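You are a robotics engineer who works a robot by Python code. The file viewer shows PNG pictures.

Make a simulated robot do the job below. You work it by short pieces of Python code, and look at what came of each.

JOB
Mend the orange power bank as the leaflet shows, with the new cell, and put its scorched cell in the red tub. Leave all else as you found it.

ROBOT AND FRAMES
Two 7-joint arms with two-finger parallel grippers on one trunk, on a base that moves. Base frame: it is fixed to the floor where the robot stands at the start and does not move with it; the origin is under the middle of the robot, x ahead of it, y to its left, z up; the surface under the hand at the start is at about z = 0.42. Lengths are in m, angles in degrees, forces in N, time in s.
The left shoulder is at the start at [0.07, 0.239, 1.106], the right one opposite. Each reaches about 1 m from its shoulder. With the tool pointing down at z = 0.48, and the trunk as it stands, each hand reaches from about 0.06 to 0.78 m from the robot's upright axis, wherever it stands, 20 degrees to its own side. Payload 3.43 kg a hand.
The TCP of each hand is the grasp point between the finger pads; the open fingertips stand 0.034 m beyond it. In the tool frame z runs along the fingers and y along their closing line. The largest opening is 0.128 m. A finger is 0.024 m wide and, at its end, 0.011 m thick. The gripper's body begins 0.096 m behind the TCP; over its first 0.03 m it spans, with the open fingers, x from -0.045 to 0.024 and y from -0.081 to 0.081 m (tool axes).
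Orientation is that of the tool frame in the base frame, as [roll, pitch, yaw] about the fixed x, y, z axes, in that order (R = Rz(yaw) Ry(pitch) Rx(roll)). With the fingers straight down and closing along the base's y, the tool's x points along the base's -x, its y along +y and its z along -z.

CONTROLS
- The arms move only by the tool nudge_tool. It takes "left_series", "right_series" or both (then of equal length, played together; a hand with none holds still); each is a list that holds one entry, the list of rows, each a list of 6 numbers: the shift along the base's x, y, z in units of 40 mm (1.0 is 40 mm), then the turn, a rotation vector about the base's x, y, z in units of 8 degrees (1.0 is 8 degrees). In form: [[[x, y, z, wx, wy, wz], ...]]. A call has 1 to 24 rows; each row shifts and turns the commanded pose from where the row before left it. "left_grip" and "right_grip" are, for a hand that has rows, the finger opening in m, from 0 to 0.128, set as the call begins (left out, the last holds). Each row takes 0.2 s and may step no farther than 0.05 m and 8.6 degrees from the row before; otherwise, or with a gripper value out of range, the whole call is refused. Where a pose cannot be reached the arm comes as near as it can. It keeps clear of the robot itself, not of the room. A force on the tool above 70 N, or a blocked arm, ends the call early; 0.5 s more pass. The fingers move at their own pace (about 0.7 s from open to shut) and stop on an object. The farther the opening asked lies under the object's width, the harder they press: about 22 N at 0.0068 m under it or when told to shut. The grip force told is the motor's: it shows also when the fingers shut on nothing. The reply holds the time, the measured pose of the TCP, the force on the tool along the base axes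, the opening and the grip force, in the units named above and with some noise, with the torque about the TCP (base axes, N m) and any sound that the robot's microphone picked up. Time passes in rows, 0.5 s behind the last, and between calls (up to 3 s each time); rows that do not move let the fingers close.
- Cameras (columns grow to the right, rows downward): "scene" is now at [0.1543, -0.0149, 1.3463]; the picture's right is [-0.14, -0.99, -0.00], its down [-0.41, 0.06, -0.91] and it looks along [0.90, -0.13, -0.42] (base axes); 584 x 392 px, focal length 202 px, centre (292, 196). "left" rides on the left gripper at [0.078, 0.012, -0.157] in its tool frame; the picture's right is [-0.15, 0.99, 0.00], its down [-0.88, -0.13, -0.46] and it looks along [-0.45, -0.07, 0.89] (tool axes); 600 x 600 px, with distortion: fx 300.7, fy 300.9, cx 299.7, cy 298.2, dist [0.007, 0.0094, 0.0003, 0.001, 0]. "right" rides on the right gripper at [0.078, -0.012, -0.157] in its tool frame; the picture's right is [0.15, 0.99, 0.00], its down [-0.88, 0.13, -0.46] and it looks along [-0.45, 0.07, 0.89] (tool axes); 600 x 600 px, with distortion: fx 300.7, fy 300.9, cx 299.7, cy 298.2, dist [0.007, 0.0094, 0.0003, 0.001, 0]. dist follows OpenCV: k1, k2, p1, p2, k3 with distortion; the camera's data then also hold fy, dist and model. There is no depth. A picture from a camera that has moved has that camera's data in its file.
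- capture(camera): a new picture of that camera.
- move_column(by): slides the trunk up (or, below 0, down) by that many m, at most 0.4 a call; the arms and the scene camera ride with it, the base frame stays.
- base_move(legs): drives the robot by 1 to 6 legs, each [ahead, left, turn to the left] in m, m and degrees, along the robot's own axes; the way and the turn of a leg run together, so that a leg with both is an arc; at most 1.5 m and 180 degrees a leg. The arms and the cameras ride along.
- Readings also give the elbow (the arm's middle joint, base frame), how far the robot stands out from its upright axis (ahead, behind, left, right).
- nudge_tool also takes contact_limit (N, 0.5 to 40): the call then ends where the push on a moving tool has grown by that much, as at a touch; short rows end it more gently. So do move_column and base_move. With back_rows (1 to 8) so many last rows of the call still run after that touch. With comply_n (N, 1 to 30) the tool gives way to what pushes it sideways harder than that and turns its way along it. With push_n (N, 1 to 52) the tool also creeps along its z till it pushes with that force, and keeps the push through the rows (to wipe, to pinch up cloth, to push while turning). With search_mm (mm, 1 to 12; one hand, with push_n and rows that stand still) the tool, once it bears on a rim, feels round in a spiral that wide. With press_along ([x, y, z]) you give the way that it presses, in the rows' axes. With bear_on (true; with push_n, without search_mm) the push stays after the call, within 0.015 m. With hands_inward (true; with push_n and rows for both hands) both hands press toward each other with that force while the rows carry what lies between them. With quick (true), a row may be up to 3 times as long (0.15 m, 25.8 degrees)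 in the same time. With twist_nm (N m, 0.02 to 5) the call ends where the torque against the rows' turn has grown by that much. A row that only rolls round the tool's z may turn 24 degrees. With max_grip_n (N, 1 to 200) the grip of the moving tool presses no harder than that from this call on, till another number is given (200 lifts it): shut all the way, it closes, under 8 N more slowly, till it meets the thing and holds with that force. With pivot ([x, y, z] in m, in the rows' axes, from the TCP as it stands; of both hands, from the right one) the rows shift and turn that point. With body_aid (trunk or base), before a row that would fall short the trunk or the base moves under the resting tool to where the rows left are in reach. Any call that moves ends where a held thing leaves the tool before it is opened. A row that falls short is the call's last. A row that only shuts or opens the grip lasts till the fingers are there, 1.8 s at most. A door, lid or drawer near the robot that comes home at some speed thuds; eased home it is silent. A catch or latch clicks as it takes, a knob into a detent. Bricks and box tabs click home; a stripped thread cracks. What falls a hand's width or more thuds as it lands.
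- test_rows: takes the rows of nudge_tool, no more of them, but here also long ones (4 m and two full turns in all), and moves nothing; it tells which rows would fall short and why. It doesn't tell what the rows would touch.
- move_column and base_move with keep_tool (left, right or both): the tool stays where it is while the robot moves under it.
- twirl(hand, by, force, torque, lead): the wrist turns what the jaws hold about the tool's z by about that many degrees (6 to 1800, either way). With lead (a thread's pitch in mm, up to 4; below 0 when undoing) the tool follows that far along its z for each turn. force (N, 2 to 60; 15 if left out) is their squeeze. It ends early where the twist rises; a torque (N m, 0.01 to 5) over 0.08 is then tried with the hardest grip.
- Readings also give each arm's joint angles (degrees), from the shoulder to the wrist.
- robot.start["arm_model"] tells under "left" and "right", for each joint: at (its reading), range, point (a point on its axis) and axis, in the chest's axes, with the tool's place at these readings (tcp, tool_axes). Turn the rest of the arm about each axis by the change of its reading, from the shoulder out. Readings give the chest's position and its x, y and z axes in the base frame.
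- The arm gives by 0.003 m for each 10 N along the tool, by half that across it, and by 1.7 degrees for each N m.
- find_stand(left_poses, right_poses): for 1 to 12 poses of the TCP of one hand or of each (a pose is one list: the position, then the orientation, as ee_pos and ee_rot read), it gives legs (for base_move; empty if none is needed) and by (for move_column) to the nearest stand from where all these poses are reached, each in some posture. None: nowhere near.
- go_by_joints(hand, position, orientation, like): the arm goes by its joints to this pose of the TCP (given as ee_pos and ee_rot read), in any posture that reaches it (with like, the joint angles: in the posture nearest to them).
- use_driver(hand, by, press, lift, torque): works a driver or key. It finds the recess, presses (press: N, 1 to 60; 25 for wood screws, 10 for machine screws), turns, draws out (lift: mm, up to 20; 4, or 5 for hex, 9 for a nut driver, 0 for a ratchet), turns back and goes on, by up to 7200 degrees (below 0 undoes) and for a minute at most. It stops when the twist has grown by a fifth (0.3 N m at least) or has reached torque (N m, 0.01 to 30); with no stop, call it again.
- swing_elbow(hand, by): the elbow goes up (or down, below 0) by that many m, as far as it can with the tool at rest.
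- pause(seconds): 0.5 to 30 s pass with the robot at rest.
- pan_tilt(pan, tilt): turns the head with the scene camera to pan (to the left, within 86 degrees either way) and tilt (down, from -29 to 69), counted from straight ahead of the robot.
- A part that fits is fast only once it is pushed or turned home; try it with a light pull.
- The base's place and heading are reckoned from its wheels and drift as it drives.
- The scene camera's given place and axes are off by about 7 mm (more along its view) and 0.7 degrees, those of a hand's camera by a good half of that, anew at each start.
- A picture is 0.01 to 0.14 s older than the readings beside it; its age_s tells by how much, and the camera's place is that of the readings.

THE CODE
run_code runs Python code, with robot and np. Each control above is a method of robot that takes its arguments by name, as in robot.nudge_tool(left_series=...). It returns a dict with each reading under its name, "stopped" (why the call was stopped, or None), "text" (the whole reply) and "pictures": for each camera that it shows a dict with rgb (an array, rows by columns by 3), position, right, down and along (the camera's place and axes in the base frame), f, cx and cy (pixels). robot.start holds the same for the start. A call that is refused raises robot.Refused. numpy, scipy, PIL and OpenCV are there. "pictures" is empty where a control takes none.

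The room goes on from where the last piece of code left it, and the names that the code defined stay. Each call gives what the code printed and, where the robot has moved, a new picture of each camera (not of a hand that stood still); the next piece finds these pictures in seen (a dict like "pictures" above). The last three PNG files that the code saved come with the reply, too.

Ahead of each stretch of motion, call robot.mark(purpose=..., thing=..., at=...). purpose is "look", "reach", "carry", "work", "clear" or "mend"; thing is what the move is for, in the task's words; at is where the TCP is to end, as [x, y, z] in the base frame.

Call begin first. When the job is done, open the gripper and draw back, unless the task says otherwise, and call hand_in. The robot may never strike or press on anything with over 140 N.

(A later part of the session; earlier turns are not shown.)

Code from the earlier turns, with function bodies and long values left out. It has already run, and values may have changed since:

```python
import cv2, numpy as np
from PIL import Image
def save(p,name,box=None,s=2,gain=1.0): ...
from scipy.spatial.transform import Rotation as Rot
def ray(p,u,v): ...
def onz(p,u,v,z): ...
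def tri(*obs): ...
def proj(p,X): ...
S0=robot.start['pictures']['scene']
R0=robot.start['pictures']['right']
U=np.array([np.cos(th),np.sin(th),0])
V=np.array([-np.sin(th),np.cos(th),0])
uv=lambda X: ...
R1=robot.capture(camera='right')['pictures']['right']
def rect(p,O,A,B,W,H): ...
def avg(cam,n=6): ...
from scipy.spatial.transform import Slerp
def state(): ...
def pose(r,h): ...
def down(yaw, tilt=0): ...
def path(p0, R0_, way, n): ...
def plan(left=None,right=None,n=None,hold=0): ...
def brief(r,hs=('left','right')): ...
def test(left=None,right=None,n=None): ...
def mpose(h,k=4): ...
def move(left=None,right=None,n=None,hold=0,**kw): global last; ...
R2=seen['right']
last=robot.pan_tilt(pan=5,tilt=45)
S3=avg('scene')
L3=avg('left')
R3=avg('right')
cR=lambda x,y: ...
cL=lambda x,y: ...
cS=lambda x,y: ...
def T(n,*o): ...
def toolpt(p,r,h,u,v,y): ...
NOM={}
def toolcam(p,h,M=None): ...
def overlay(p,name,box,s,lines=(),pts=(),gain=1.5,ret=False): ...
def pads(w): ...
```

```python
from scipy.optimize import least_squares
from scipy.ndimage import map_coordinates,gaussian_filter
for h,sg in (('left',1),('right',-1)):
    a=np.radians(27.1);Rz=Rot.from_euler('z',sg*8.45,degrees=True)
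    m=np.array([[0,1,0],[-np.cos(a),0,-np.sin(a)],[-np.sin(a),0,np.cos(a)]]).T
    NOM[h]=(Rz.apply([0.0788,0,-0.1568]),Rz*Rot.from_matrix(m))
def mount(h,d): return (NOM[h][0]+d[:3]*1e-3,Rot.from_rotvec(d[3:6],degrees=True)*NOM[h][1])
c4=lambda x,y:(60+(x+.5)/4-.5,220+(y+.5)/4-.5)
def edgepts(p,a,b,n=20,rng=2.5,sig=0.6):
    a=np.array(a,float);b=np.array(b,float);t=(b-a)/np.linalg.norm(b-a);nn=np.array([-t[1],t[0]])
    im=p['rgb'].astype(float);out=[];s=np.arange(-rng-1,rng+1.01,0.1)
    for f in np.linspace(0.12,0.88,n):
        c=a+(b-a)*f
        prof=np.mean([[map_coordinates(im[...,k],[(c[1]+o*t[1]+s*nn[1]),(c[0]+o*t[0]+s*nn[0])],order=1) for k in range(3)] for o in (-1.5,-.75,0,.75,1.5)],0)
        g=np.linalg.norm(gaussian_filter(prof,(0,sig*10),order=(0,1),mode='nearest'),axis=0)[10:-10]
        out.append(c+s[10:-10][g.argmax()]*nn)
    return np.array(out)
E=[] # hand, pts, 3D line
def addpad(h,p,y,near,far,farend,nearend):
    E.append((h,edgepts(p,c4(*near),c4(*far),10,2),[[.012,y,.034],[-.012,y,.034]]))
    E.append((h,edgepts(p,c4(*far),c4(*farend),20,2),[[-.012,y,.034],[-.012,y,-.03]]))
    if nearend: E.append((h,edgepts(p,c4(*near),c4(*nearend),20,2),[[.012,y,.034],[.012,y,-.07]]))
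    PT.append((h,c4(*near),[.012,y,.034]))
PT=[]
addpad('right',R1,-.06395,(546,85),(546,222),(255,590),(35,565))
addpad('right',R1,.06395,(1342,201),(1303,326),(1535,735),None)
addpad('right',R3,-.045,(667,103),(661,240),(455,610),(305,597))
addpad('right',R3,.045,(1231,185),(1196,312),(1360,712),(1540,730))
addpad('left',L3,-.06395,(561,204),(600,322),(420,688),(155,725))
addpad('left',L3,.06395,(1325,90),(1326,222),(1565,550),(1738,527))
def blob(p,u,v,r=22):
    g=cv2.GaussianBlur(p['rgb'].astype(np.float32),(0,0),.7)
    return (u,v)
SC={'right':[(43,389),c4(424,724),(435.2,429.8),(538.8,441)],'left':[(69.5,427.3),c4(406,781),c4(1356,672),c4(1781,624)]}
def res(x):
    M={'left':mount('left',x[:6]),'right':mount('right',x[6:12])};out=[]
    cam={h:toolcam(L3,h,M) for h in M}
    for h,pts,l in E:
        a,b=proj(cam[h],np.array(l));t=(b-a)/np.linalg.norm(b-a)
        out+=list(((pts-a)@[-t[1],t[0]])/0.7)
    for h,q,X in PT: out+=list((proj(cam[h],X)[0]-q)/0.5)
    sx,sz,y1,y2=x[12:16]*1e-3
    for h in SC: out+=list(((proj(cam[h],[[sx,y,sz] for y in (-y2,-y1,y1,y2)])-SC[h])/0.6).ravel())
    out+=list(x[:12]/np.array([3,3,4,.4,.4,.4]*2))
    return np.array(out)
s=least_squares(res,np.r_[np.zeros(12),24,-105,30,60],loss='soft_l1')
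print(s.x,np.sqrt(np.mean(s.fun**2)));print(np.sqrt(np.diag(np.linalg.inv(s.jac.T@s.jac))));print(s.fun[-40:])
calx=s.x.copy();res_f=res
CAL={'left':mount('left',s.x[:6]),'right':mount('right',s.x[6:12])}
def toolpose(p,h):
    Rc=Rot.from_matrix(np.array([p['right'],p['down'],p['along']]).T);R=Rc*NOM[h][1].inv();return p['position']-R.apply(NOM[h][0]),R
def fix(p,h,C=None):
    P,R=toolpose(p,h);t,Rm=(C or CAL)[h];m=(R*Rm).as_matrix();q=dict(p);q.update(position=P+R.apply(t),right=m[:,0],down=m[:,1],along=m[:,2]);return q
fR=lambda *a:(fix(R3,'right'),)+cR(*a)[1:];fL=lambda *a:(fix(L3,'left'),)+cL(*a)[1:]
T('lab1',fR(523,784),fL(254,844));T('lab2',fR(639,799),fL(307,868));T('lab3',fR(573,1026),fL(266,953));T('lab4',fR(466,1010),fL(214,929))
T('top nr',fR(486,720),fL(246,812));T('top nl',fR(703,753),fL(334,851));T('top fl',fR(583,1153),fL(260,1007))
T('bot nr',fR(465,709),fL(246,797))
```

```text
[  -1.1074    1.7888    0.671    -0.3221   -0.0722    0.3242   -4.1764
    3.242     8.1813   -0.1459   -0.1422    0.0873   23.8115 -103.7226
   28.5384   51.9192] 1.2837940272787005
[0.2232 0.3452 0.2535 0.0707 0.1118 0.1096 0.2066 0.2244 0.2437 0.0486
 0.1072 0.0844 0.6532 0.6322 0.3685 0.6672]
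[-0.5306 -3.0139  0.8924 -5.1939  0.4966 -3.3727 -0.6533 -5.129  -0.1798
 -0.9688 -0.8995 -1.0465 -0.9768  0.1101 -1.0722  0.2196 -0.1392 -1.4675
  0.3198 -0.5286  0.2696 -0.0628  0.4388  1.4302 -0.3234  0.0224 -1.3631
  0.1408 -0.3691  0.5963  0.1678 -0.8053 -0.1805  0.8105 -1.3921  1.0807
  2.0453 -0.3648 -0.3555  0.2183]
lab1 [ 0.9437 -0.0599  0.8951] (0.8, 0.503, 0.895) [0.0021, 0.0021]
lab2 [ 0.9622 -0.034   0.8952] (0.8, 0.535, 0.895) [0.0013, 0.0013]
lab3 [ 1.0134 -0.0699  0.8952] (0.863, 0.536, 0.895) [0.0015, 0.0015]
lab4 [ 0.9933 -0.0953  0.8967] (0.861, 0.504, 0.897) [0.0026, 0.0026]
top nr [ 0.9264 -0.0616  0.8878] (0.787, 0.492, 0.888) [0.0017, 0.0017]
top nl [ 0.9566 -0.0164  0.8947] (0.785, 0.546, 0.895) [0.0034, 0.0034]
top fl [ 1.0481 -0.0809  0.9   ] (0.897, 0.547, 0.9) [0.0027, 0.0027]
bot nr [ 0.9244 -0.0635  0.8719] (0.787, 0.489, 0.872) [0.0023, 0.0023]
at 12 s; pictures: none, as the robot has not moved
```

```python
def showres(x):
    M={'left':mount('left',x[:6]),'right':mount('right',x[6:12])};cam={h:toolcam(L3,h,M) for h in M}
    for h,pts,l in E:
        a,b=proj(cam[h],np.array(l));t=(b-a)/np.linalg.norm(b-a);print(h,l,((pts-a)@[-t[1],t[0]])[::2].round(1))
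    for h,q,X in PT: print(h,X,proj(cam[h],X)[0]-q)
showres(calx)
s=least_squares(res_f,calx);print(s.x,np.sqrt(np.mean(s.fun**2)),s.fun[-28:])
ims=[]
for h,p in (('right',R1),('left',L3)):
    row=[]
    for u_,v_ in SC[h]:
        M=np.array([[8,0,200-8*u_],[0,8,200-8*v_]]);im=cv2.warpAffine((255*(p['rgb']/255.)**.5).astype(np.uint8),M,(400,400),flags=cv2.INTER_CUBIC);cv2.drawMarker(im,(200,200),(0,255,255),0,300);row.append(im)
    ims.append(np.hstack(row))
Image.fromarray(np.vstack(ims)).save('a.png')
overlay(toolcam(R3,'right',CAL),'b.png',(60,220,520,420),4,pads(0.09),gain=2)
```

```text
right [[0.012, -0.06395, 0.034], [-0.012, -0.06395, 0.034]] [-0.3  0.2  0.1  0.1 -0.2]
right [[-0.012, -0.06395, 0.034], [-0.012, -0.06395, -0.03]] [0.2 0.4 0.3 0.4 0.4 0.4 0.5 0.6 0.6 0.8]
right [[0.012, -0.06395, 0.034], [0.012, -0.06395, -0.07]] [-1.  -1.1 -1.1 -0.6 -0.9 -0.9 -0.8 -0.2 -0.8 -3.8]
right [[0.012, 0.06395, 0.034], [-0.012, 0.06395, 0.034]] [-0.3  0.4  1.6  0.3  0.5]
right [[-0.012, 0.06395, 0.034], [-0.012, 0.06395, -0.03]] [ 0.1  0.   0.  -0.2 -0.2 -0.2 -0.3 -0.2 -0.4 -0.4]
right [[0.012, -0.045, 0.034], [-0.012, -0.045, 0.034]] [ 0.1  0.1 -0.   0.   0.2]
right [[-0.012, -0.045, 0.034], [-0.012, -0.045, -0.03]] [0.1 0.1 0.3 0.5 0.5 0.3 0.5 0.8 0.5 0.8]
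right [[0.012, -0.045, 0.034], [0.012, -0.045, -0.07]] [ 0.2  0.5  0.3  0.8  0.9  0.5  0.3  0.5 -0.3  1.2]
right [[0.012, 0.045, 0.034], [-0.012, 0.045, 0.034]] [-0.3 -0.4  0.1 -0.2 -0.3]
right [[-0.012, 0.045, 0.034], [-0.012, 0.045, -0.03]] [-0.2 -0.4 -0.4 -0.5 -0.5 -0.6 -0.7 -0.6 -0.7 -0.8]
right [[0.012, 0.045, 0.034], [0.012, 0.045, -0.07]] [ 0.4  0.3  0.4  0.1  0.4  1.1  0.8 -0.  -0.1  0.8]
left [[0.012, -0.06395, 0.034], [-0.012, -0.06395, 0.034]] [-0.2 -0.1 -0.1  0.  -0.1]
left [[-0.012, -0.06395, 0.034], [-0.012, -0.06395, -0.03]] [ 0.6  0.7  0.9  0.9  0.4  0.  -0.4 -2.4 -3.4 -3.9]
left [[0.012, -0.06395, 0.034], [0.012, -0.06395, -0.07]] [ 0.   0.   0.  -0.   0.1  0.1  0.1  0.2  0.2  0.2]
left [[0.012, 0.06395, 0.034], [-0.012, 0.06395, 0.034]] [0.8 0.2 0.5 0.3 0.4]
left [[-0.012, 0.06395, 0.034], [-0.012, 0.06395, -0.03]] [-0.4 -1.7 -1.6 -0.7 -2.7 -0.  -0.6 -0.7 -0.6 -0.7]
left [[0.012, 0.06395, 0.034], [0.012, 0.06395, -0.07]] [0.3 0.4 0.1 2.2 0.5 0.6 2.4 2.3 0.6 0.2]
right [0.012, -0.06395, 0.034] [-0.2653 -1.507 ]
right [0.012, 0.06395, 0.034] [ 0.4462 -2.597 ]
right [0.012, -0.045, 0.034] [ 0.2483 -1.6864]
right [0.012, 0.045, 0.034] [-0.3267 -2.5645]
left [0.012, -0.06395, 0.034] [-0.0899 -0.4844]
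left [0.012, 0.06395, 0.034] [-0.4497 -0.5232]
[  -0.9923    2.2191    0.8395   -0.2514   -0.1169    0.4972   -4.3712
    3.0756    8.3106   -0.1711    0.012     0.0373   23.258  -102.9981
   28.8488   52.5029] 1.2458631566479295 [-1.5607 -0.2339 -1.1343 -0.0136  0.0637 -1.535   0.5859 -0.5354  1.1197
  0.5339  0.722   1.8984 -0.7556  0.0554 -1.493  -0.0927 -0.3308  0.7397
  0.2099 -0.6286 -0.2922  1.2429 -1.4571  1.0252  2.0776 -0.4277  0.0299
  0.0933]
Traceback (most recent call last):
  File "code15", line 13, in <module>
    M=np.array([[8,0,200-8*u_],[0,8,200-8*v_]]);im=cv2.warpAffine((255*(p['rgb']/255.)**.5).astype(np.uint8),M,(400,400),flags=cv2.INTER_CUBIC);cv2.drawMarker(im,(200,200),(0,255,255),0,300);row.append(im)
                                                   ~~~~~~~~~~~~~~^^^^^^^^^^^^^^^^^^^^^^^^^^^^^^^^^^^^^^^^^^^^^^^^^^^^^^^^^^^^^^^^^^^^^^^^^^^^^^
cv2.error: OpenCV(4.12.0) /io/opencv/modules/imgproc/src/imgwarp.cpp:2729: error: (-215:Assertion failed) (M0.type() == CV_32F || M0.type() == CV_64F) && M0.rows == 2 && M0.cols == 3 in function 'warpAffine'
at 12 s; pictures: none, as the robot has not moved
```

```python
W=lambda u,v,z:u*U+v*V+np.array([0,0,z])
T('cap',(S3,544,308),(R1,107,207),(S0,470,227));T('glass',(R1,197,106),(R0,125,78));T('glass2',(R1,126,58),(S0,532,316))
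AM=robot.start['arm_model']
def fk(h,q,r_=None):
    r_=r_ or last;m=AM[h];R=np.eye(3);t=np.zeros(3);pts=[]
    for i in range(7):
        p=np.array(m['point'][i]);a=np.array(m['axis'][i]);a=a/np.linalg.norm(a)
        pts.append(R@p+t);Ri=Rot.from_rotvec(a*np.radians(q[i]-m['at'][i])).as_matrix()
        t=t+R@(p-Ri@p);R=R@Ri
    C=np.array(r_['chest axes']).T;c=np.array(r_['chest position'])
    return c+C@(R@np.array(m['tcp'])+t),Rot.from_matrix(C@R@np.array(m['tool_axes']).T),[c+C@p for p in pts]
for h in ('left','right'):
    P,R,pts=fk(h,last[h+'_joint angles']);print(P,R.as_euler('xyz',degrees=True),last[h+'_ee_pos'],[uv(pts[i]) for i in (1,3,5)])
def ik(h,P,R,q0,ez=None):
    lo,hi=np.array(AM[h]['range']).T
    def f(q):
        p,r_,pts=fk(h,q);return np.r_[(p-P)*1000,(r_*R.inv()).as_rotvec(degrees=True)*5,(q-q0)*0.02,0 if ez is None else (pts[3][2]-ez)*100]
    s=least_squares(f,np.clip(q0,lo+.1,hi-.1),bounds=(lo,hi));return s.x,np.linalg.norm(s.fun[:6])
def sim(h,way,q=None):
    q=np.array(last[h+'_joint angles']) if q is None else q
    for P,R in way:
        p0,r0,_=fk(h,q);sl=Slerp([0,1],Rot.concatenate([r0,R]))
        for f in np.linspace(0,1,7)[1:]: q,e=ik(h,p0+(P-p0)*f,sl(f),q)
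        pts=fk(h,q)[2];print(h,uv(P),q.round(0),round(e,1),'elbow',uv(pts[3]),'wrist',uv(pts[5]))
H=-35.8
sim('right',[(W(.70,.27,1.05),down(H-90,-40)),(W(.68,.29,.895),down(H-90,-80)),(W(.68,.345,.895),down(H-90,-80))])
sim('left',[(W(.83,.515,1.04),down(H)),(W(.84,.515,.935),down(H)),(W(.68,.39,.935),down(H)),(W(.67,.39,.935),down(H+90)),(W(.6,.58,.94),down(H+90)),(W(.6,.8,.93),down(H+90))])
t_=robot.test_rows(**plan(left=[(W(.70,.53,1.2),down(H/2)),(W(.83,.515,1.04),down(H))],right=[(W(.70,.27,1.05),down(H-90,-40))]));print(t_)
```

```text
cap [ 0.5853 -0.6001  1.0155] (0.826, -0.144, 1.016) [0.0034, 0.0099, 0.0071]
glass [ 0.4445 -0.5005  0.8984] (0.653, -0.146, 0.898) [0.0004, 0.0004]
glass2 [ 0.3936 -0.6129  0.8886] (0.678, -0.267, 0.889) [0.0085, 0.0085]
[0.7464 0.0923 1.3514] [179.9461   0.1789 179.9858] [0.7501, 0.0925, 1.3488] [(0.142, 0.345, 1.325), (0.321, 0.716, 1.448), (0.551, 0.511, 1.587)]
[ 0.8881 -0.1601  1.1548] [-179.971     0.3484  144.2328] [0.892, -0.1603, 1.1518] [(0.422, -0.043, 1.326), (0.838, 0.053, 1.375), (0.813, 0.39, 1.391)]
right (0.7, 0.27, 1.05) [  66.   60.  -81.  140. -125.   55.   30.] 0.0 elbow (0.81, -0.202, 1.232) wrist (0.7, 0.118, 1.231)
right (0.68, 0.29, 0.895) [   8.   51.  -53.  114. -164.   -4.   20.] 0.0 elbow (0.654, -0.263, 1.039) wrist (0.68, 0.058, 0.936)
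right (0.68, 0.345, 0.895) [  14.   45.  -56.  111. -164.    1.   20.] 0.0 elbow (0.663, -0.216, 1.015) wrist (0.68, 0.113, 0.936)
left (0.83, 0.515, 1.04) [ 84.   2. -86.  55.  83. -89.  17.] 0.0 elbow (0.498, 0.581, 1.284) wrist (0.83, 0.515, 1.276)
left (0.84, 0.515, 0.935) [ 77.  -2. -89.  44.  80. -81.  11.] 0.0 elbow (0.508, 0.547, 1.227) wrist (0.84, 0.515, 1.171)
left (0.68, 0.39, 0.935) [ 74.  12. -93.  97.  73. -86.  50.] 0.0 elbow (0.442, 0.628, 1.203) wrist (0.68, 0.39, 1.171)
left (0.67, 0.39, 0.935) [ 66.  12. -83.  99.  67. -95. 138.] 0.0 elbow (0.423, 0.62, 1.152) wrist (0.67, 0.39, 1.171)
left (0.6, 0.58, 0.94) [ 66.  35. -79. 102.  70. -91. 120.] 0.0 elbow (0.293, 0.721, 1.182) wrist (0.6, 0.58, 1.176)
left (0.6, 0.8, 0.93) [ 69.  39. -77.  70.  75. -84.  85.] 0.0 elbow (0.27, 0.738, 1.208) wrist (0.6, 0.8, 1.166)
{'stopped': None, 'text': 'every row is in reach', 'every row is in reach': '', 'pictures': {}}
at 12 s; pictures: scene
```

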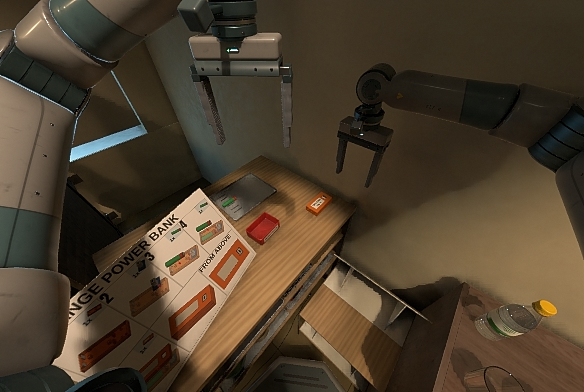

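```python
def sim(h,way,q=None):
    q=np.array(last[h+'_joint angles']) if q is None else q
    for P,R,ez in way:
        p0,r0,pts=fk(h,q);sl=Slerp([0,1],Rot.concatenate([r0,R]));e0=pts[3][2]
        for f in np.linspace(0,1,7)[1:]: q,e=ik(h,p0+(P-p0)*f,sl(f),q,None if ez is None else e0+(ez-e0)*f)
        pts=fk(h,q)[2];print(h,uv(P),q.round(0),round(e,1),'elbow',uv(pts[3]),'wrist',uv(pts[5]))
    return q
sim('left',[(W(.83,.515,1.04),down(H),1.4),(W(.84,.515,.935),down(H),1.35),(W(.68,.39,.935),down(H),1.35),(W(.67,.39,.935),down(H+90),1.35),(W(.6,.58,.94),down(H+90),1.38),(W(.6,.8,.93),down(H+90),1.4)])
for tilt in (-80,-70):
  for u_ in (.6,.7):
    for ez in (1.05,1.12,1.2,1.27):
      for q0 in ([40,50,-80,110,-150,50,20],[40,50,-80,110,30,-50,-150],[40,50,-80,110,-30,-50,150],[40,50,-80,110,150,50,20]):
        q,e=ik('right',W(u_,.345,.90),down(H-90,tilt),np.array(q0,float),ez);pts=fk('right',q)[2]
        if e<1 and abs(pts[3][2]-ez)<.02: print(tilt,u_,ez,q.round(0),uv(pts[3]))
```

```text
left (0.83, 0.515, 1.04) [ 103.   -5. -133.   55.  129.  -65.   10.] 0.0 elbow (0.516, 0.543, 1.399) wrist (0.83, 0.515, 1.276)
left (0.84, 0.515, 0.935) [  94.  -12. -147.   44.  141.  -58.    2.] 0.4 elbow (0.541, 0.504, 1.329) wrist (0.84, 0.515, 1.171)
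left (0.68, 0.39, 0.935) [  96.    5. -123.   97.   92.  -58.   54.] 0.0 elbow (0.486, 0.601, 1.35) wrist (0.68, 0.39, 1.171)
left (0.67, 0.39, 0.935) [  96.    5. -122.   99.   91.  -58.  146.] 0.0 elbow (0.482, 0.607, 1.35) wrist (0.67, 0.39, 1.171)
left (0.6, 0.58, 0.94) [ 101.   26. -132.  102.   93.  -52.  126.] 0.0 elbow (0.363, 0.709, 1.38) wrist (0.6, 0.58, 1.176)
left (0.6, 0.8, 0.93) [ 102.   28. -147.   70.  125.  -48.   78.] 0.2 elbow (0.348, 0.719, 1.377) wrist (0.6, 0.8, 1.166)
-80 0.6 1.05 [ 29.  47. -87. 119. -64. -24. -78.] (0.717, -0.186, 1.049)
-80 0.6 1.05 [ 29.  47. -87. 119. 116.  24. 102.] (0.718, -0.186, 1.049)
-80 0.6 1.12 [  55.   42. -122.  119.  -69.  -46.  -62.] (0.794, -0.1, 1.118)
-80 0.6 1.12 [  55.   42. -122.  119.  111.   46.  118.] (0.794, -0.101, 1.118)
-80 0.7 1.12 [  48.   50. -101.  110.  -84.  -26.  -44.] (0.778, -0.164, 1.119)
-80 0.7 1.12 [  48.   50. -101.  110.   96.   26.  136.] (0.778, -0.165, 1.118)
-80 0.7 1.2 [  72.   40. -138.  110.  -77.  -51.  -38.] (0.831, -0.065, 1.197)
-80 0.7 1.2 [  72.   40. -138.  110.  103.   50.  142.] (0.831, -0.066, 1.197)
-80 0.7 1.2 [  72.   40. -139.  110.  103.   51.  142.] (0.832, -0.063, 1.198)
-70 0.6 1.05 [  28.   47.  -81.  124.  -24.  -27. -116.] (0.717, -0.187, 1.048)
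-70 0.6 1.05 [ 29.  47. -82. 124. 156.  27.  64.] (0.718, -0.186, 1.049)
-70 0.6 1.12 [  53.   44. -113.  124.  -45.  -39.  -83.] (0.79, -0.121, 1.118)
-70 0.6 1.12 [  53.   44. -113.  124.  135.   39.   97.] (0.79, -0.121, 1.118)
-70 0.6 1.2 [  74.   31. -144.  124.  -52.  -59.  -60.] (0.829, 0.001, 1.197)
-70 0.6 1.2 [  74.   31. -144.  124.  128.   59.  120.] (0.829, 0.001, 1.197)
-70 0.7 1.05 [  23.   48.  -63.  115. -159.   13.   22.] (0.707, -0.208, 1.05)
-70 0.7 1.05 [  23.   48.  -63.  115.   21.  -13. -157.] (0.708, -0.208, 1.05)
-70 0.7 1.12 [ 45.  51. -92. 115. -40. -17. -87.] (0.772, -0.178, 1.117)
-70 0.7 1.12 [ 45.  51. -93. 115. 139.  17.  94.] (0.773, -0.177, 1.118)
-70 0.7 1.2 [  70.   45. -127.  115.  -61.  -35.  -54.] (0.828, -0.103, 1.198)
-70 0.7 1.2 [  70.   45. -127.  115.  119.   34.  126.] (0.828, -0.103, 1.198)
at 12 s; pictures: none, as the robot has not moved
```

```python
PR=W(.68,.28,.925);RR_=down(H-90,-80)
qR,e=ik('right',PR,RR_,np.array([70,40,-135,112,-76,-52,-40.]),1.2);print(qR,e)
q0=np.array(last['right_joint angles'])
body=np.array([[x,y,z] for x in (-.045,.024) for y in (-.085,.085) for z in (-.096,-.15)]+[[0.105,y,z] for y in (-.035,.01) for z in (-.14,-.19)]+[[x,y,.034] for x in (-.012,.012) for y in (-.056,.056)])
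for f in np.linspace(0,1,11):
    P,R,pts=fk('right',q0+(qR-q0)*f);B=P+R.apply(body)
    print(round(f,1),uv(P),'el',uv(pts[3]),'wr',uv(pts[5]),'max u',(B@U).max().round(3),'min z',B[:,2].min().round(3),'tip',uv(P+R.apply([0,0,.034])))
for q in [(240,222),(150,205),(60,232),(285,228)]: print(uv(onz(R3,*q,0.0)))
save(R3,'a.png',box=(0,100,400,350),s=4,gain=2.2)
```

```text
[  68.4593   51.6067 -133.9449  118.8874  -82.23    -45.5125  -42.8313] 0.003885789245105447
0.0 (0.814, 0.39, 1.155) el (0.838, 0.053, 1.375) wr (0.813, 0.39, 1.391) max u 0.858 min z 1.121 tip (0.814, 0.39, 1.121)
0.1 (0.802, 0.404, 1.1) el (0.843, 0.036, 1.352) wr (0.818, 0.373, 1.334) max u 0.863 min z 1.059 tip (0.8, 0.408, 1.067)
0.2 (0.785, 0.413, 1.052) el (0.847, 0.018, 1.33) wr (0.82, 0.351, 1.278) max u 0.866 min z 1.005 tip (0.78, 0.421, 1.02)
0.3 (0.766, 0.416, 1.012) el (0.849, -0.001, 1.309) wr (0.817, 0.325, 1.223) max u 0.865 min z 0.96 tip (0.758, 0.429, 0.981)
0.4 (0.744, 0.414, 0.979) el (0.849, -0.021, 1.288) wr (0.81, 0.294, 1.172) max u 0.86 min z 0.925 tip (0.735, 0.431, 0.951)
0.5 (0.724, 0.406, 0.954) el (0.848, -0.042, 1.27) wr (0.798, 0.259, 1.124) max u 0.852 min z 0.901 tip (0.713, 0.427, 0.93)
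0.6 (0.705, 0.393, 0.937) el (0.845, -0.063, 1.252) wr (0.782, 0.221, 1.08) max u 0.842 min z 0.887 tip (0.695, 0.417, 0.917)
0.7 (0.691, 0.374, 0.927) el (0.84, -0.085, 1.236) wr (0.761, 0.18, 1.042) max u 0.827 min z 0.882 tip (0.681, 0.402, 0.91)
0.8 (0.682, 0.349, 0.922) el (0.834, -0.108, 1.222) wr (0.737, 0.137, 1.01) max u 0.81 min z 0.886 tip (0.674, 0.38, 0.91)
0.9 (0.678, 0.318, 0.922) el (0.826, -0.131, 1.21) wr (0.71, 0.093, 0.984) max u 0.789 min z 0.894 tip (0.674, 0.35, 0.913)
1.0 (0.68, 0.28, 0.925) el (0.817, -0.154, 1.2) wr (0.68, 0.048, 0.966) max u 0.765 min z 0.897 tip (0.68, 0.313, 0.919)
(1.079, 0.168, 0.0)
(1.064, -0.212, 0.0)
(1.24, -0.608, 0.0)
(1.076, 0.364, 0.0)
at 12 s; pictures: a.png
```

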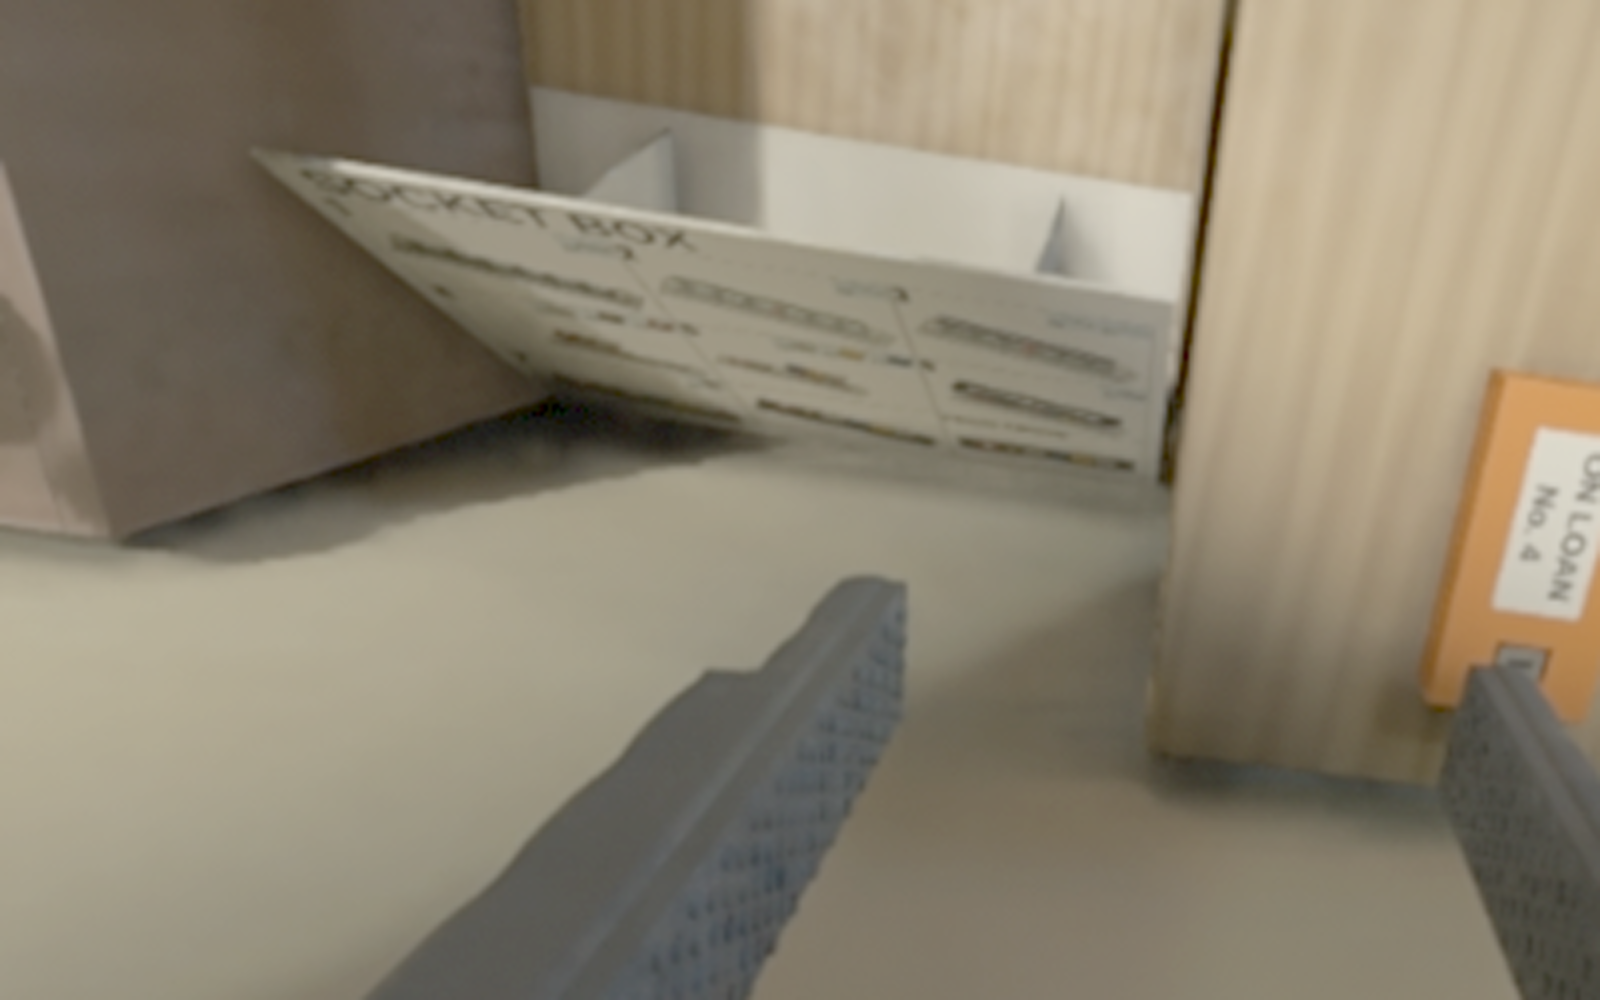

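```python
for (u_,v_,z_,tl,ez) in [(.67,.31,1.0,-68,1.27),(.66,.32,1.0,-70,1.28),(.66,.31,1.02,-65,1.3)]:
    PR=W(u_,v_,z_);RR_=down(H-90,tl)
    qR,e=ik('right',PR,RR_,np.array([70,40,-135,112,-76,-52,-40.]),ez);print(qR,e)
    for f in np.linspace(0,1,6)[1:]:
        P,R,pts=fk('right',q0+(qR-q0)*f);B=P+R.apply(body)
        print(round(f,1),uv(P),'el',uv(pts[3]),'wr',uv(pts[5]),'max u',(B@U).max().round(3),'min z',B[:,2].min().round(3))
    t,Rm=CAL['right'];m=(RR_*Rm).as_matrix();q=dict(R3);q.update(position=PR+RR_.apply(t),right=m[:,0],down=m[:,1],along=m[:,2]);print(proj(q,[W(.785,.49,.9),W(.895,.49,.9),W(.68,.385,.885)]))
```

```text
[  83.3653   51.6303 -133.1188  134.0089  -42.0264  -37.3142  -70.3906] 0.01893769087900977
0.2 (0.745, 0.404, 1.084) el (0.846, 0.018, 1.35) wr (0.804, 0.35, 1.306) max u 0.831 min z 1.037
0.4 (0.679, 0.404, 1.047) el (0.851, -0.02, 1.326) wr (0.785, 0.297, 1.229) max u 0.809 min z 0.995
0.6 (0.64, 0.393, 1.034) el (0.851, -0.059, 1.305) wr (0.756, 0.233, 1.163) max u 0.794 min z 0.987
0.8 (0.64, 0.366, 1.023) el (0.846, -0.099, 1.286) wr (0.717, 0.163, 1.115) max u 0.779 min z 0.989
1.0 (0.67, 0.31, 1.0) el (0.837, -0.14, 1.271) wr (0.67, 0.091, 1.088) max u 0.755 min z 0.976
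[[387.3878 250.0062]
 [473.7344 262.233 ]
 [295.1559 314.7699]]
[  86.1766   46.4367 -139.286   133.8206  -47.6129  -44.089   -63.5377] 0.012669763301462822
0.2 (0.744, 0.412, 1.081) el (0.845, 0.025, 1.353) wr (0.798, 0.356, 1.304) max u 0.827 min z 1.033
0.4 (0.674, 0.415, 1.039) el (0.85, -0.005, 1.332) wr (0.775, 0.307, 1.223) max u 0.802 min z 0.986
0.6 (0.631, 0.403, 1.024) el (0.851, -0.036, 1.313) wr (0.744, 0.244, 1.156) max u 0.784 min z 0.977
0.8 (0.629, 0.376, 1.016) el (0.85, -0.069, 1.296) wr (0.705, 0.172, 1.107) max u 0.768 min z 0.982
1.0 (0.66, 0.32, 1.0) el (0.845, -0.103, 1.28) wr (0.66, 0.098, 1.081) max u 0.745 min z 0.977
[[395.2639 262.2032]
 [482.4287 274.3431]
 [304.0642 328.6959]]
[  89.7601   49.5295 -136.7549  138.2676  -33.5007  -40.0376  -73.9489] 0.02094766681902228
0.2 (0.734, 0.405, 1.092) el (0.845, 0.02, 1.358) wr (0.796, 0.352, 1.313) max u 0.821 min z 1.044
0.4 (0.661, 0.405, 1.063) el (0.85, -0.014, 1.342) wr (0.774, 0.3, 1.242) max u 0.793 min z 1.011
0.6 (0.621, 0.394, 1.056) el (0.851, -0.05, 1.327) wr (0.744, 0.237, 1.183) max u 0.777 min z 1.011
0.8 (0.625, 0.369, 1.047) el (0.849, -0.086, 1.313) wr (0.705, 0.167, 1.141) max u 0.765 min z 1.014
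1.0 (0.66, 0.31, 1.02) el (0.843, -0.123, 1.301) wr (0.66, 0.096, 1.12) max u 0.745 min z 0.995
[[391.4933 254.3183]
 [475.0021 266.078 ]
 [303.0244 319.7767]]
at 12 s; pictures: none, as the robot has not moved
```

```python
f3=fix(R3,'right');f2=fix(R2,'right');f1=fix(R1,'right');fl3=fix(L3,'left')
T('cab back corner',(f3,28,234),(f2,110,346),(f1,164,255))
T('bench corner',(f3,288,288),(f1,310,380))
print(uv(onz(f3,28,234,.80)),uv(onz(f3,288,288,.885)),uv(onz(f3,590,325,.885)),uv(onz(f3,323,5,.885)))
T('cab',(f3,28,234),(fl3,6,225))
```

```text
cab back corner [ 0.7394 -0.6009  0.7923] (0.951, -0.055, 0.792) [0.0029, 0.0063, 0.0056]
bench corner [ 0.9985 -0.2304  0.8708] (0.945, 0.397, 0.871) [0.0038, 0.0038]
(0.947, -0.044, 0.8) (0.942, 0.396, 0.885) (0.937, 0.884, 0.885) (0.619, 0.391, 0.885)
cab [ 0.7389 -0.6067  0.7792] (0.954, -0.06, 0.779) [0.002, 0.002]
at 12 s; pictures: none, as the robot has not moved
```

```python
PR=W(.66,.32,1.0);RR_=down(H-90,-70)
qR,e=ik('right',PR,RR_,np.array([70,40,-135,112,-76,-52,-40.]),1.27)
robot.mark(purpose="reach", thing="orange power bank", at=[float(x) for x in PR])
last=robot.go_by_joints(hand='right',position=[float(x) for x in PR],orientation=[float(x) for x in RR_.as_euler('xyz',degrees=True)],like=[float(x) for x in qR]);brief(last);print(qR)
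```

```text
stopped: None t 16.4
left [0.751, 0.0922, 1.3498] [179.9, -0.1, 180.0] F [-0.5, -0.3, 0.4] T [0.0, 0.0, -0.02] w 0.1279 gf 0.0 
   q [107.4, 31.3, -70.6, 106.7, 113.9, -111.8, 82.7] elbow uv (0.316, 0.712, 1.448)
right [0.722, -0.1265, 1.0006] [-179.9, -70.0, 54.1] F [0.0, 0.7, -0.1] T [-0.02, -0.02, 0.03] w 0.09 gf 0.0 
   q [81.8, 49.9, -132.8, 134.3, -44.2, -40.4, -69.6] elbow uv (0.839, -0.13, 1.26)
  > chest position: [0.2505, -0.0429, 1.3254]
[  83.9525   48.092  -136.0079  133.8211  -46.089   -42.0921  -66.2782]
at 16 s; pictures: scene, right
```

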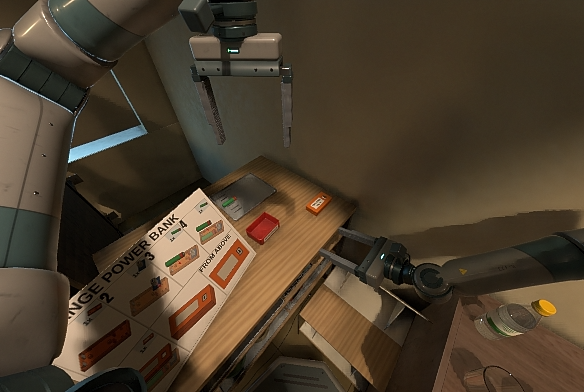

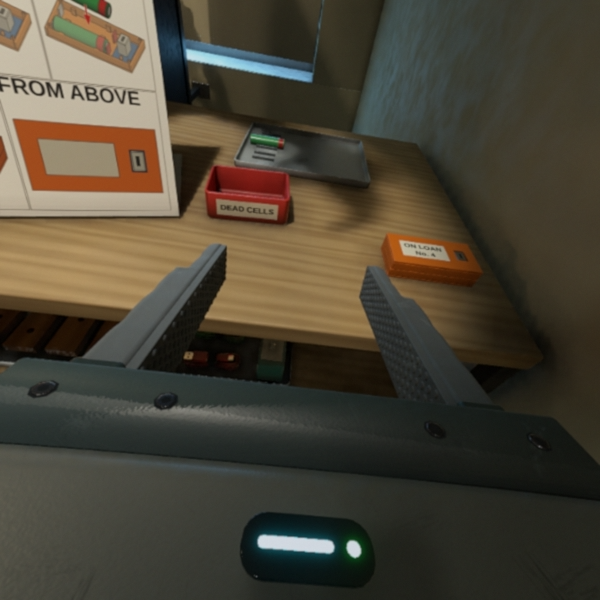

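```python
R4=avg('right')
robot.mark(purpose="reach", thing="lid of the orange power bank", at=[float(x) for x in W(.835,.52,1.02)])
r=move(left=[(W(.76,.52,1.2),down(H*.7)),(W(.835,.52,1.02),down(H))],left_grip=0.085)
L5=avg('left');R5=avg('right')
save(R4,'a.png',box=(360,215,500,305),s=10,gain=1.4)
save(L5,'b.png',box=(200,110,400,330),s=6,gain=1.3)
print(r['chest position'])
```

```text
stopped: None t 20.7
left [0.9796, -0.0659, 1.021] [-180.0, -0.1, 144.2] F [-0.2, 0.4, 0.8] T [-0.03, 0.01, 0.0] w 0.0845 gf 0.0 
   q [86.0, 1.8, -94.0, 53.6, 89.2, -84.2, 16.2] elbow uv (0.497, 0.576, 1.296)
  > left joints allow a turn about the tool's z of: [180.0, -150.0]
  > chest position: [0.25, -0.0425, 1.3269]
[0.25, -0.0425, 1.3269]
at 21 s; pictures: scene, left, a.png, b.png
```

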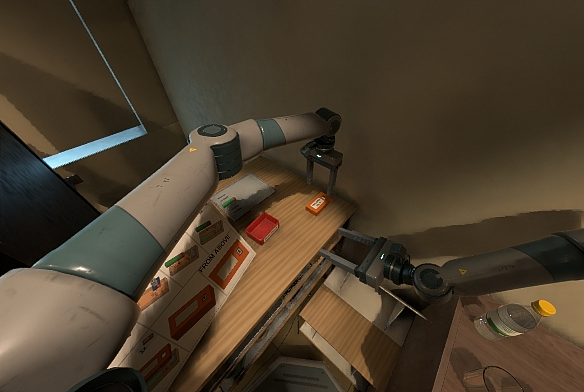

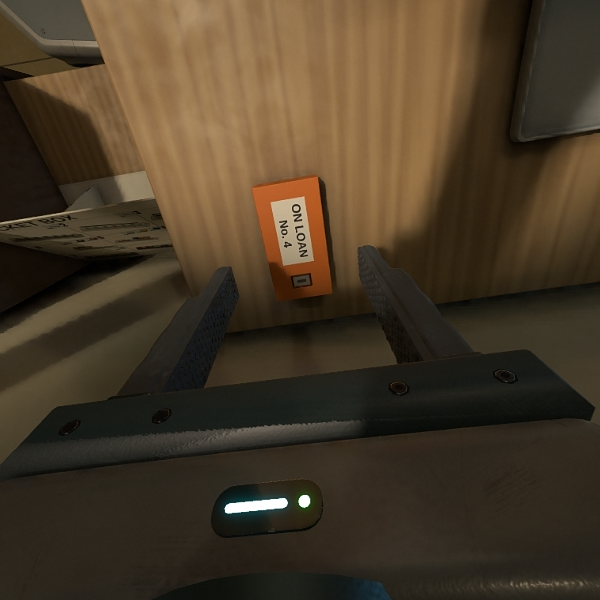

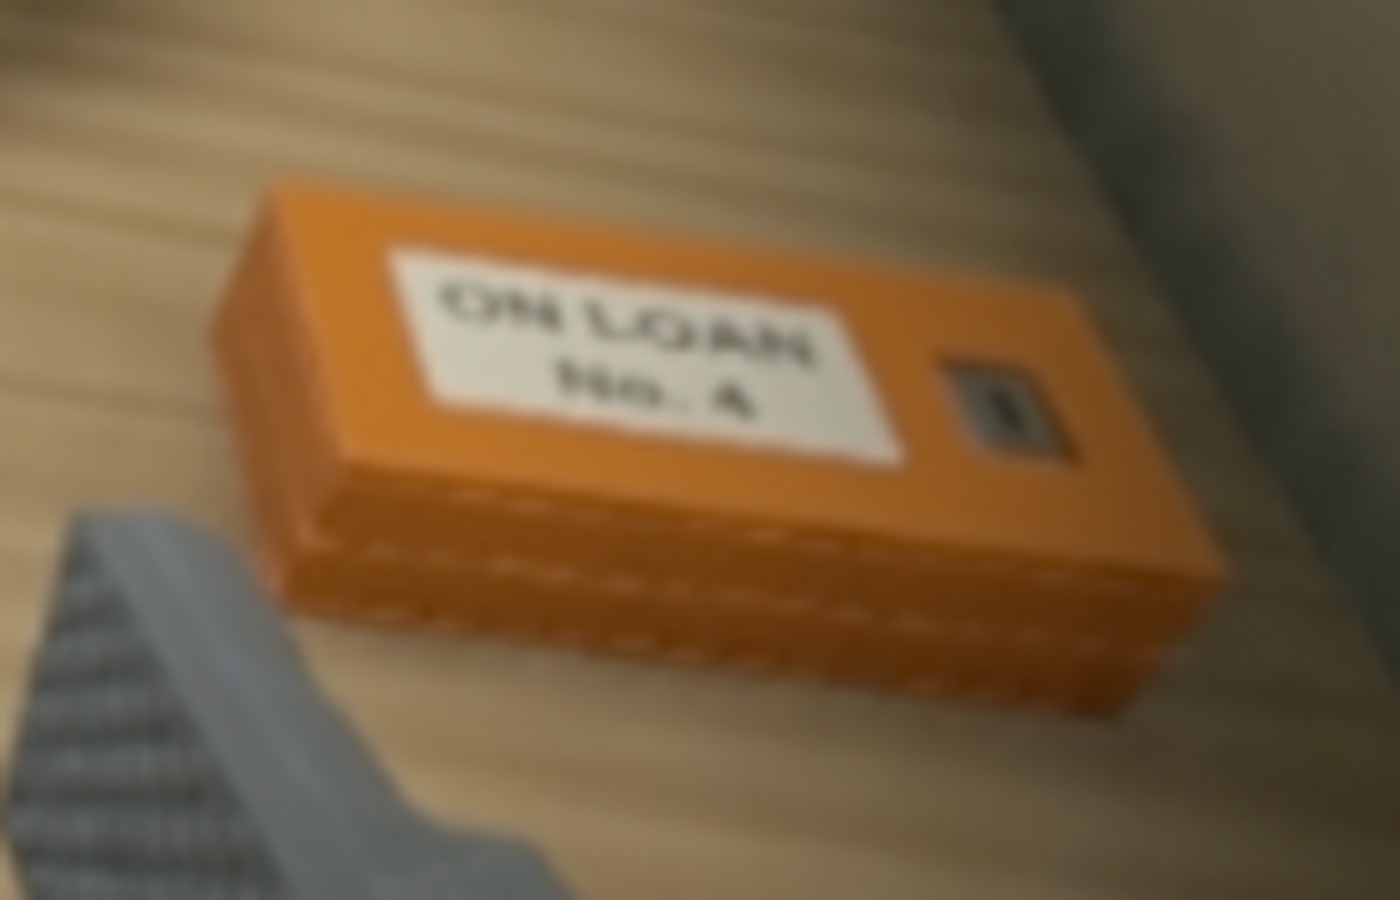

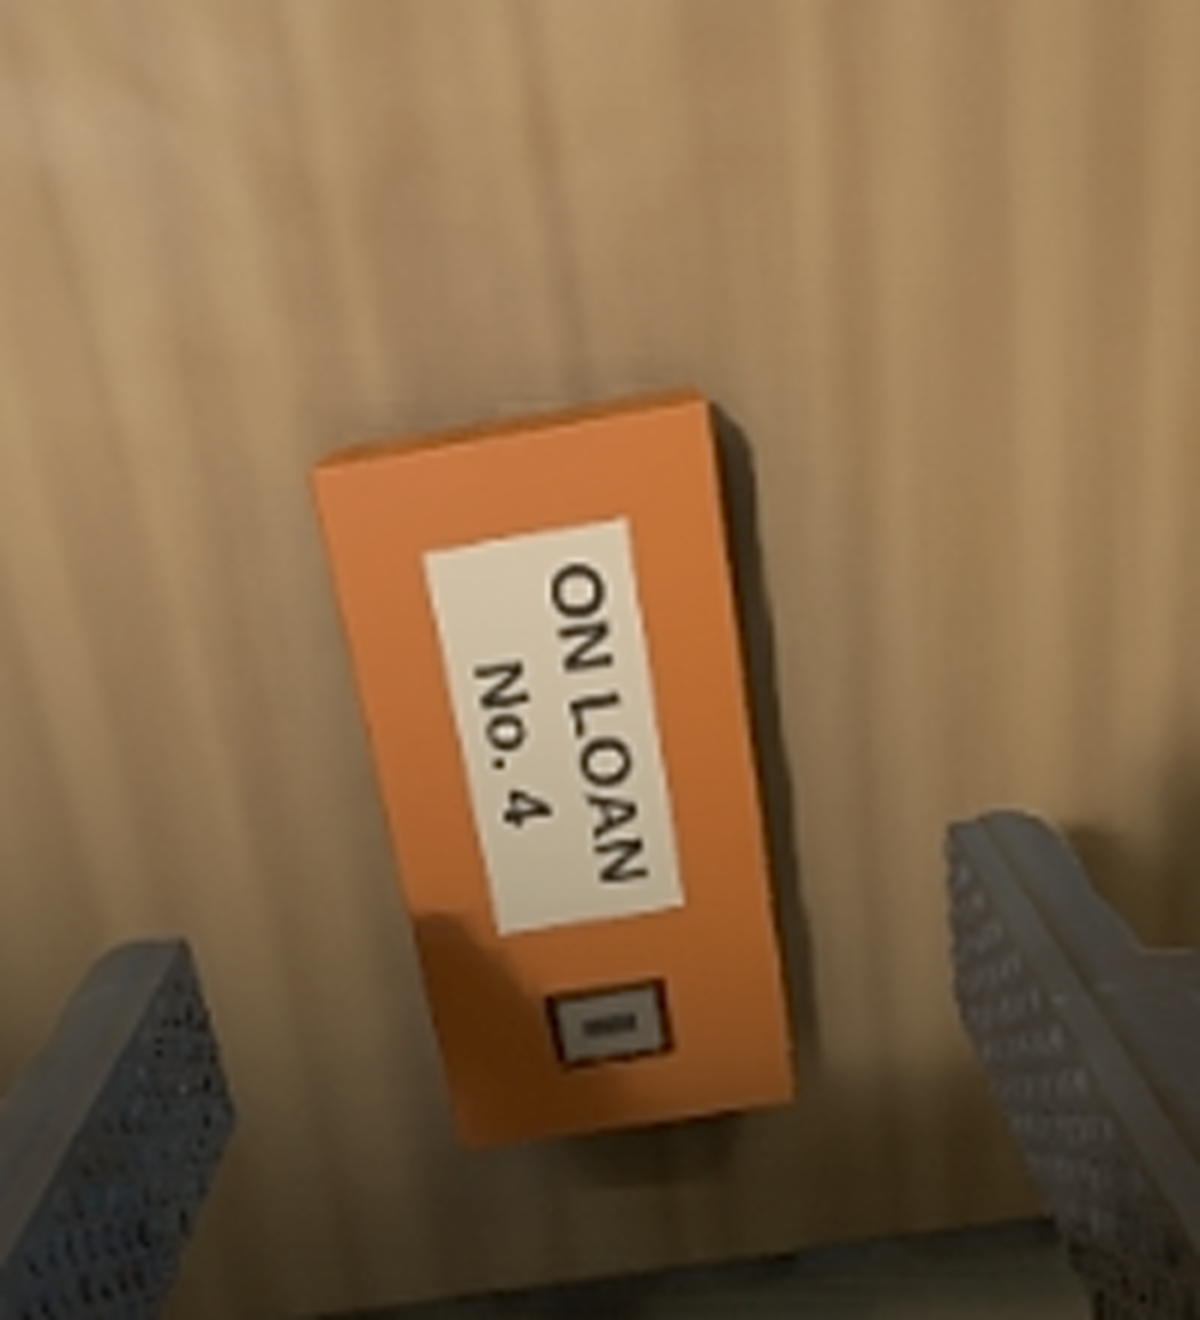

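```python
def C(box,s): return lambda x,y:(box[0]+(x+.5)/s-.5,box[1]+(y+.5)/s-.5)
a3=C((280,50),5);b3=C((180,80),4);a4=C((360,215),10);b5=C((200,110),6)
OBS=[(R3,'right',dict(l1=a3(523,784),l2=a3(639,799),l3=a3(573,1026),l4=a3(466,1010),t1=a3(486,720),t2=a3(703,753),t3=a3(583,1153),b1=a3(465,709))),
(L3,'left',dict(l1=b3(254,844),l2=b3(307,868),l3=b3(266,953),l4=b3(214,929),t1=b3(246,812),t2=b3(334,851),t3=b3(260,1007),t4=b3(171,971),b1=b3(246,797))),
(R4,'right',dict(l1=a4(385,247),l2=a4(836,309),l3=a4(907,467),l4=a4(434,402),t1=a4(347,458),t2=a4(268,174),t3=a4(1078,289),t4=a4(1232,580),b1=a4(280,606),b2=a4(208,332),b4=a4(1115,722),s1=a4(312,540),s4=a4(1172,656))),
(L5,'left',dict(l1=b5(423,553),l2=b5(627,517),l3=b5(684,905),l4=b5(499,936),t1=b5(310,470),t2=b5(708,400),t3=b5(795,1098),t4=b5(463,1151),b2=b5(697,385)))]
def bankpts(b):
    u_,v_,z_,yaw,L,Wd,Ht,Hs,la,lb,lw=b
    d={}
    for i,(sx,sy) in enumerate([(-1,-1),(-1,1),(1,1),(1,-1)]):
        d['t%d'%(i+1)]=[sx*L/2,sy*Wd/2,0];d['b%d'%(i+1)]=[sx*L/2,sy*Wd/2,-Ht];d['s%d'%(i+1)]=[sx*L/2,sy*Wd/2,-Hs];d['l%d'%(i+1)]=[la if sx<0 else lb,sy*lw/2,0.2]
    Rz=Rot.from_euler('z',H+yaw,degrees=True)
    return {k:(W(u_,v_,z_)+Rz.apply(x))*1e-3 for k,x in d.items()}
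PT+= [('left',b5(185,938),[.012,-.0423,.034]),('left',b5(236,1112),[-.012,-.0423,.034]),('left',b5(947,824),[.012,.0423,.034])]
def res2(x):
    M={'left':mount('left',x[:6]),'right':mount('right',x[6:12])};out=list(res_f(x[:16])*np.r_[np.ones(len(res_f(calx))-12)*0.5,np.ones(12)]);B=bankpts(x[16:27])
    for i,(p,h,o) in enumerate(OBS):
        q=fix(p,h,M);q['position']=q['position']+x[27+3*i:30+3*i]*1e-3
        out+=list(((proj(q,[B[k] for k in o])-list(o.values()))/0.3).ravel())
    return np.r_[out,x[27:]/0.7]
s=least_squares(res2,np.r_[calx,840,515,905,0,112,55,22,11,-44,18,31,np.zeros(12)],loss='soft_l1',f_scale=2)
sd=np.sqrt(np.diag(np.linalg.inv(s.jac.T@s.jac)))
print(s.x[:16],'\n',s.x[16:27],'\n',sd[16:27],'\n',s.x[27:]);print(s.fun[-90:-12].round(1))
calx=s.x[:16].copy();CAL={'left':mount('left',s.x[:6]),'right':mount('right',s.x[6:12])};bank=s.x[16:27].copy()
P,R=toolpose(L5,'left');print(uv(P),R.as_euler('xyz',degrees=True),uv(pose(last,'left')[0]))
overlay(fix(R5,'right'),'a.png',(360,120,560,310),6,[P+R.apply(l) for l in pads(0.0845)])
print(R4['position'],R5['position'])
```

```text
[  -0.8726    2.0618    0.6338   -0.2933   -0.2085    0.4383   -4.7576
    3.0675    7.9295   -0.1495    0.217     0.0028   23.2206 -103.3068
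   28.799    52.4119] 
 [838.4088 517.1607 904.2427   0.511  110.9224  56.9782  24.9635  13.2316
 -41.873   18.3699  29.8372] 
 [0.7493 0.6502 1.1228 0.1152 0.4286 0.2771 0.3853 0.3985 0.2421 0.2431
 0.2563] 
 [-1.6894  0.2648 -0.5647  0.5027 -0.2844  0.1263  0.1843 -0.9026  0.1366
  0.4427  0.9343  0.2667]
[   1.     0.2   -0.6    1.    -0.8   -1.6   -0.2   -0.5    0.     0.8
    2.2    0.1   -1.1   -0.4   -0.3   -1.1    0.1    0.7   -2.5   -1.4
   -1.9   -2.7    1.1    0.7   -4.8    2.2    1.7    4.3    1.5   -0.3
   -0.2   -0.6    1.5   -0.4   17.4   50.7 -148.1  -18.5  -22.9  -50.3
  157.9   20.5    0.5   -0.3    1.5    1.8   -1.5    1.1    0.6   -1.2
   -1.6    1.2    0.4   -0.7    1.4   -0.5   -1.1   -0.1   -0.2   -0.5
    0.2   -0.8   -0.5   -0.1    0.2    1.2    0.8   -0.     0.4   -0.1
   -0.8   -0.     0.1    1.4   -0.2   -0.8    0.2   -0.3]
(0.833, 0.518, 1.02) [-179.9625   -0.1726  144.3239] (0.833, 0.52, 1.021)
[ 0.6426 -0.2178  1.1261] [ 0.642  -0.2182  1.1272]
at 21 s; pictures: a.png
```

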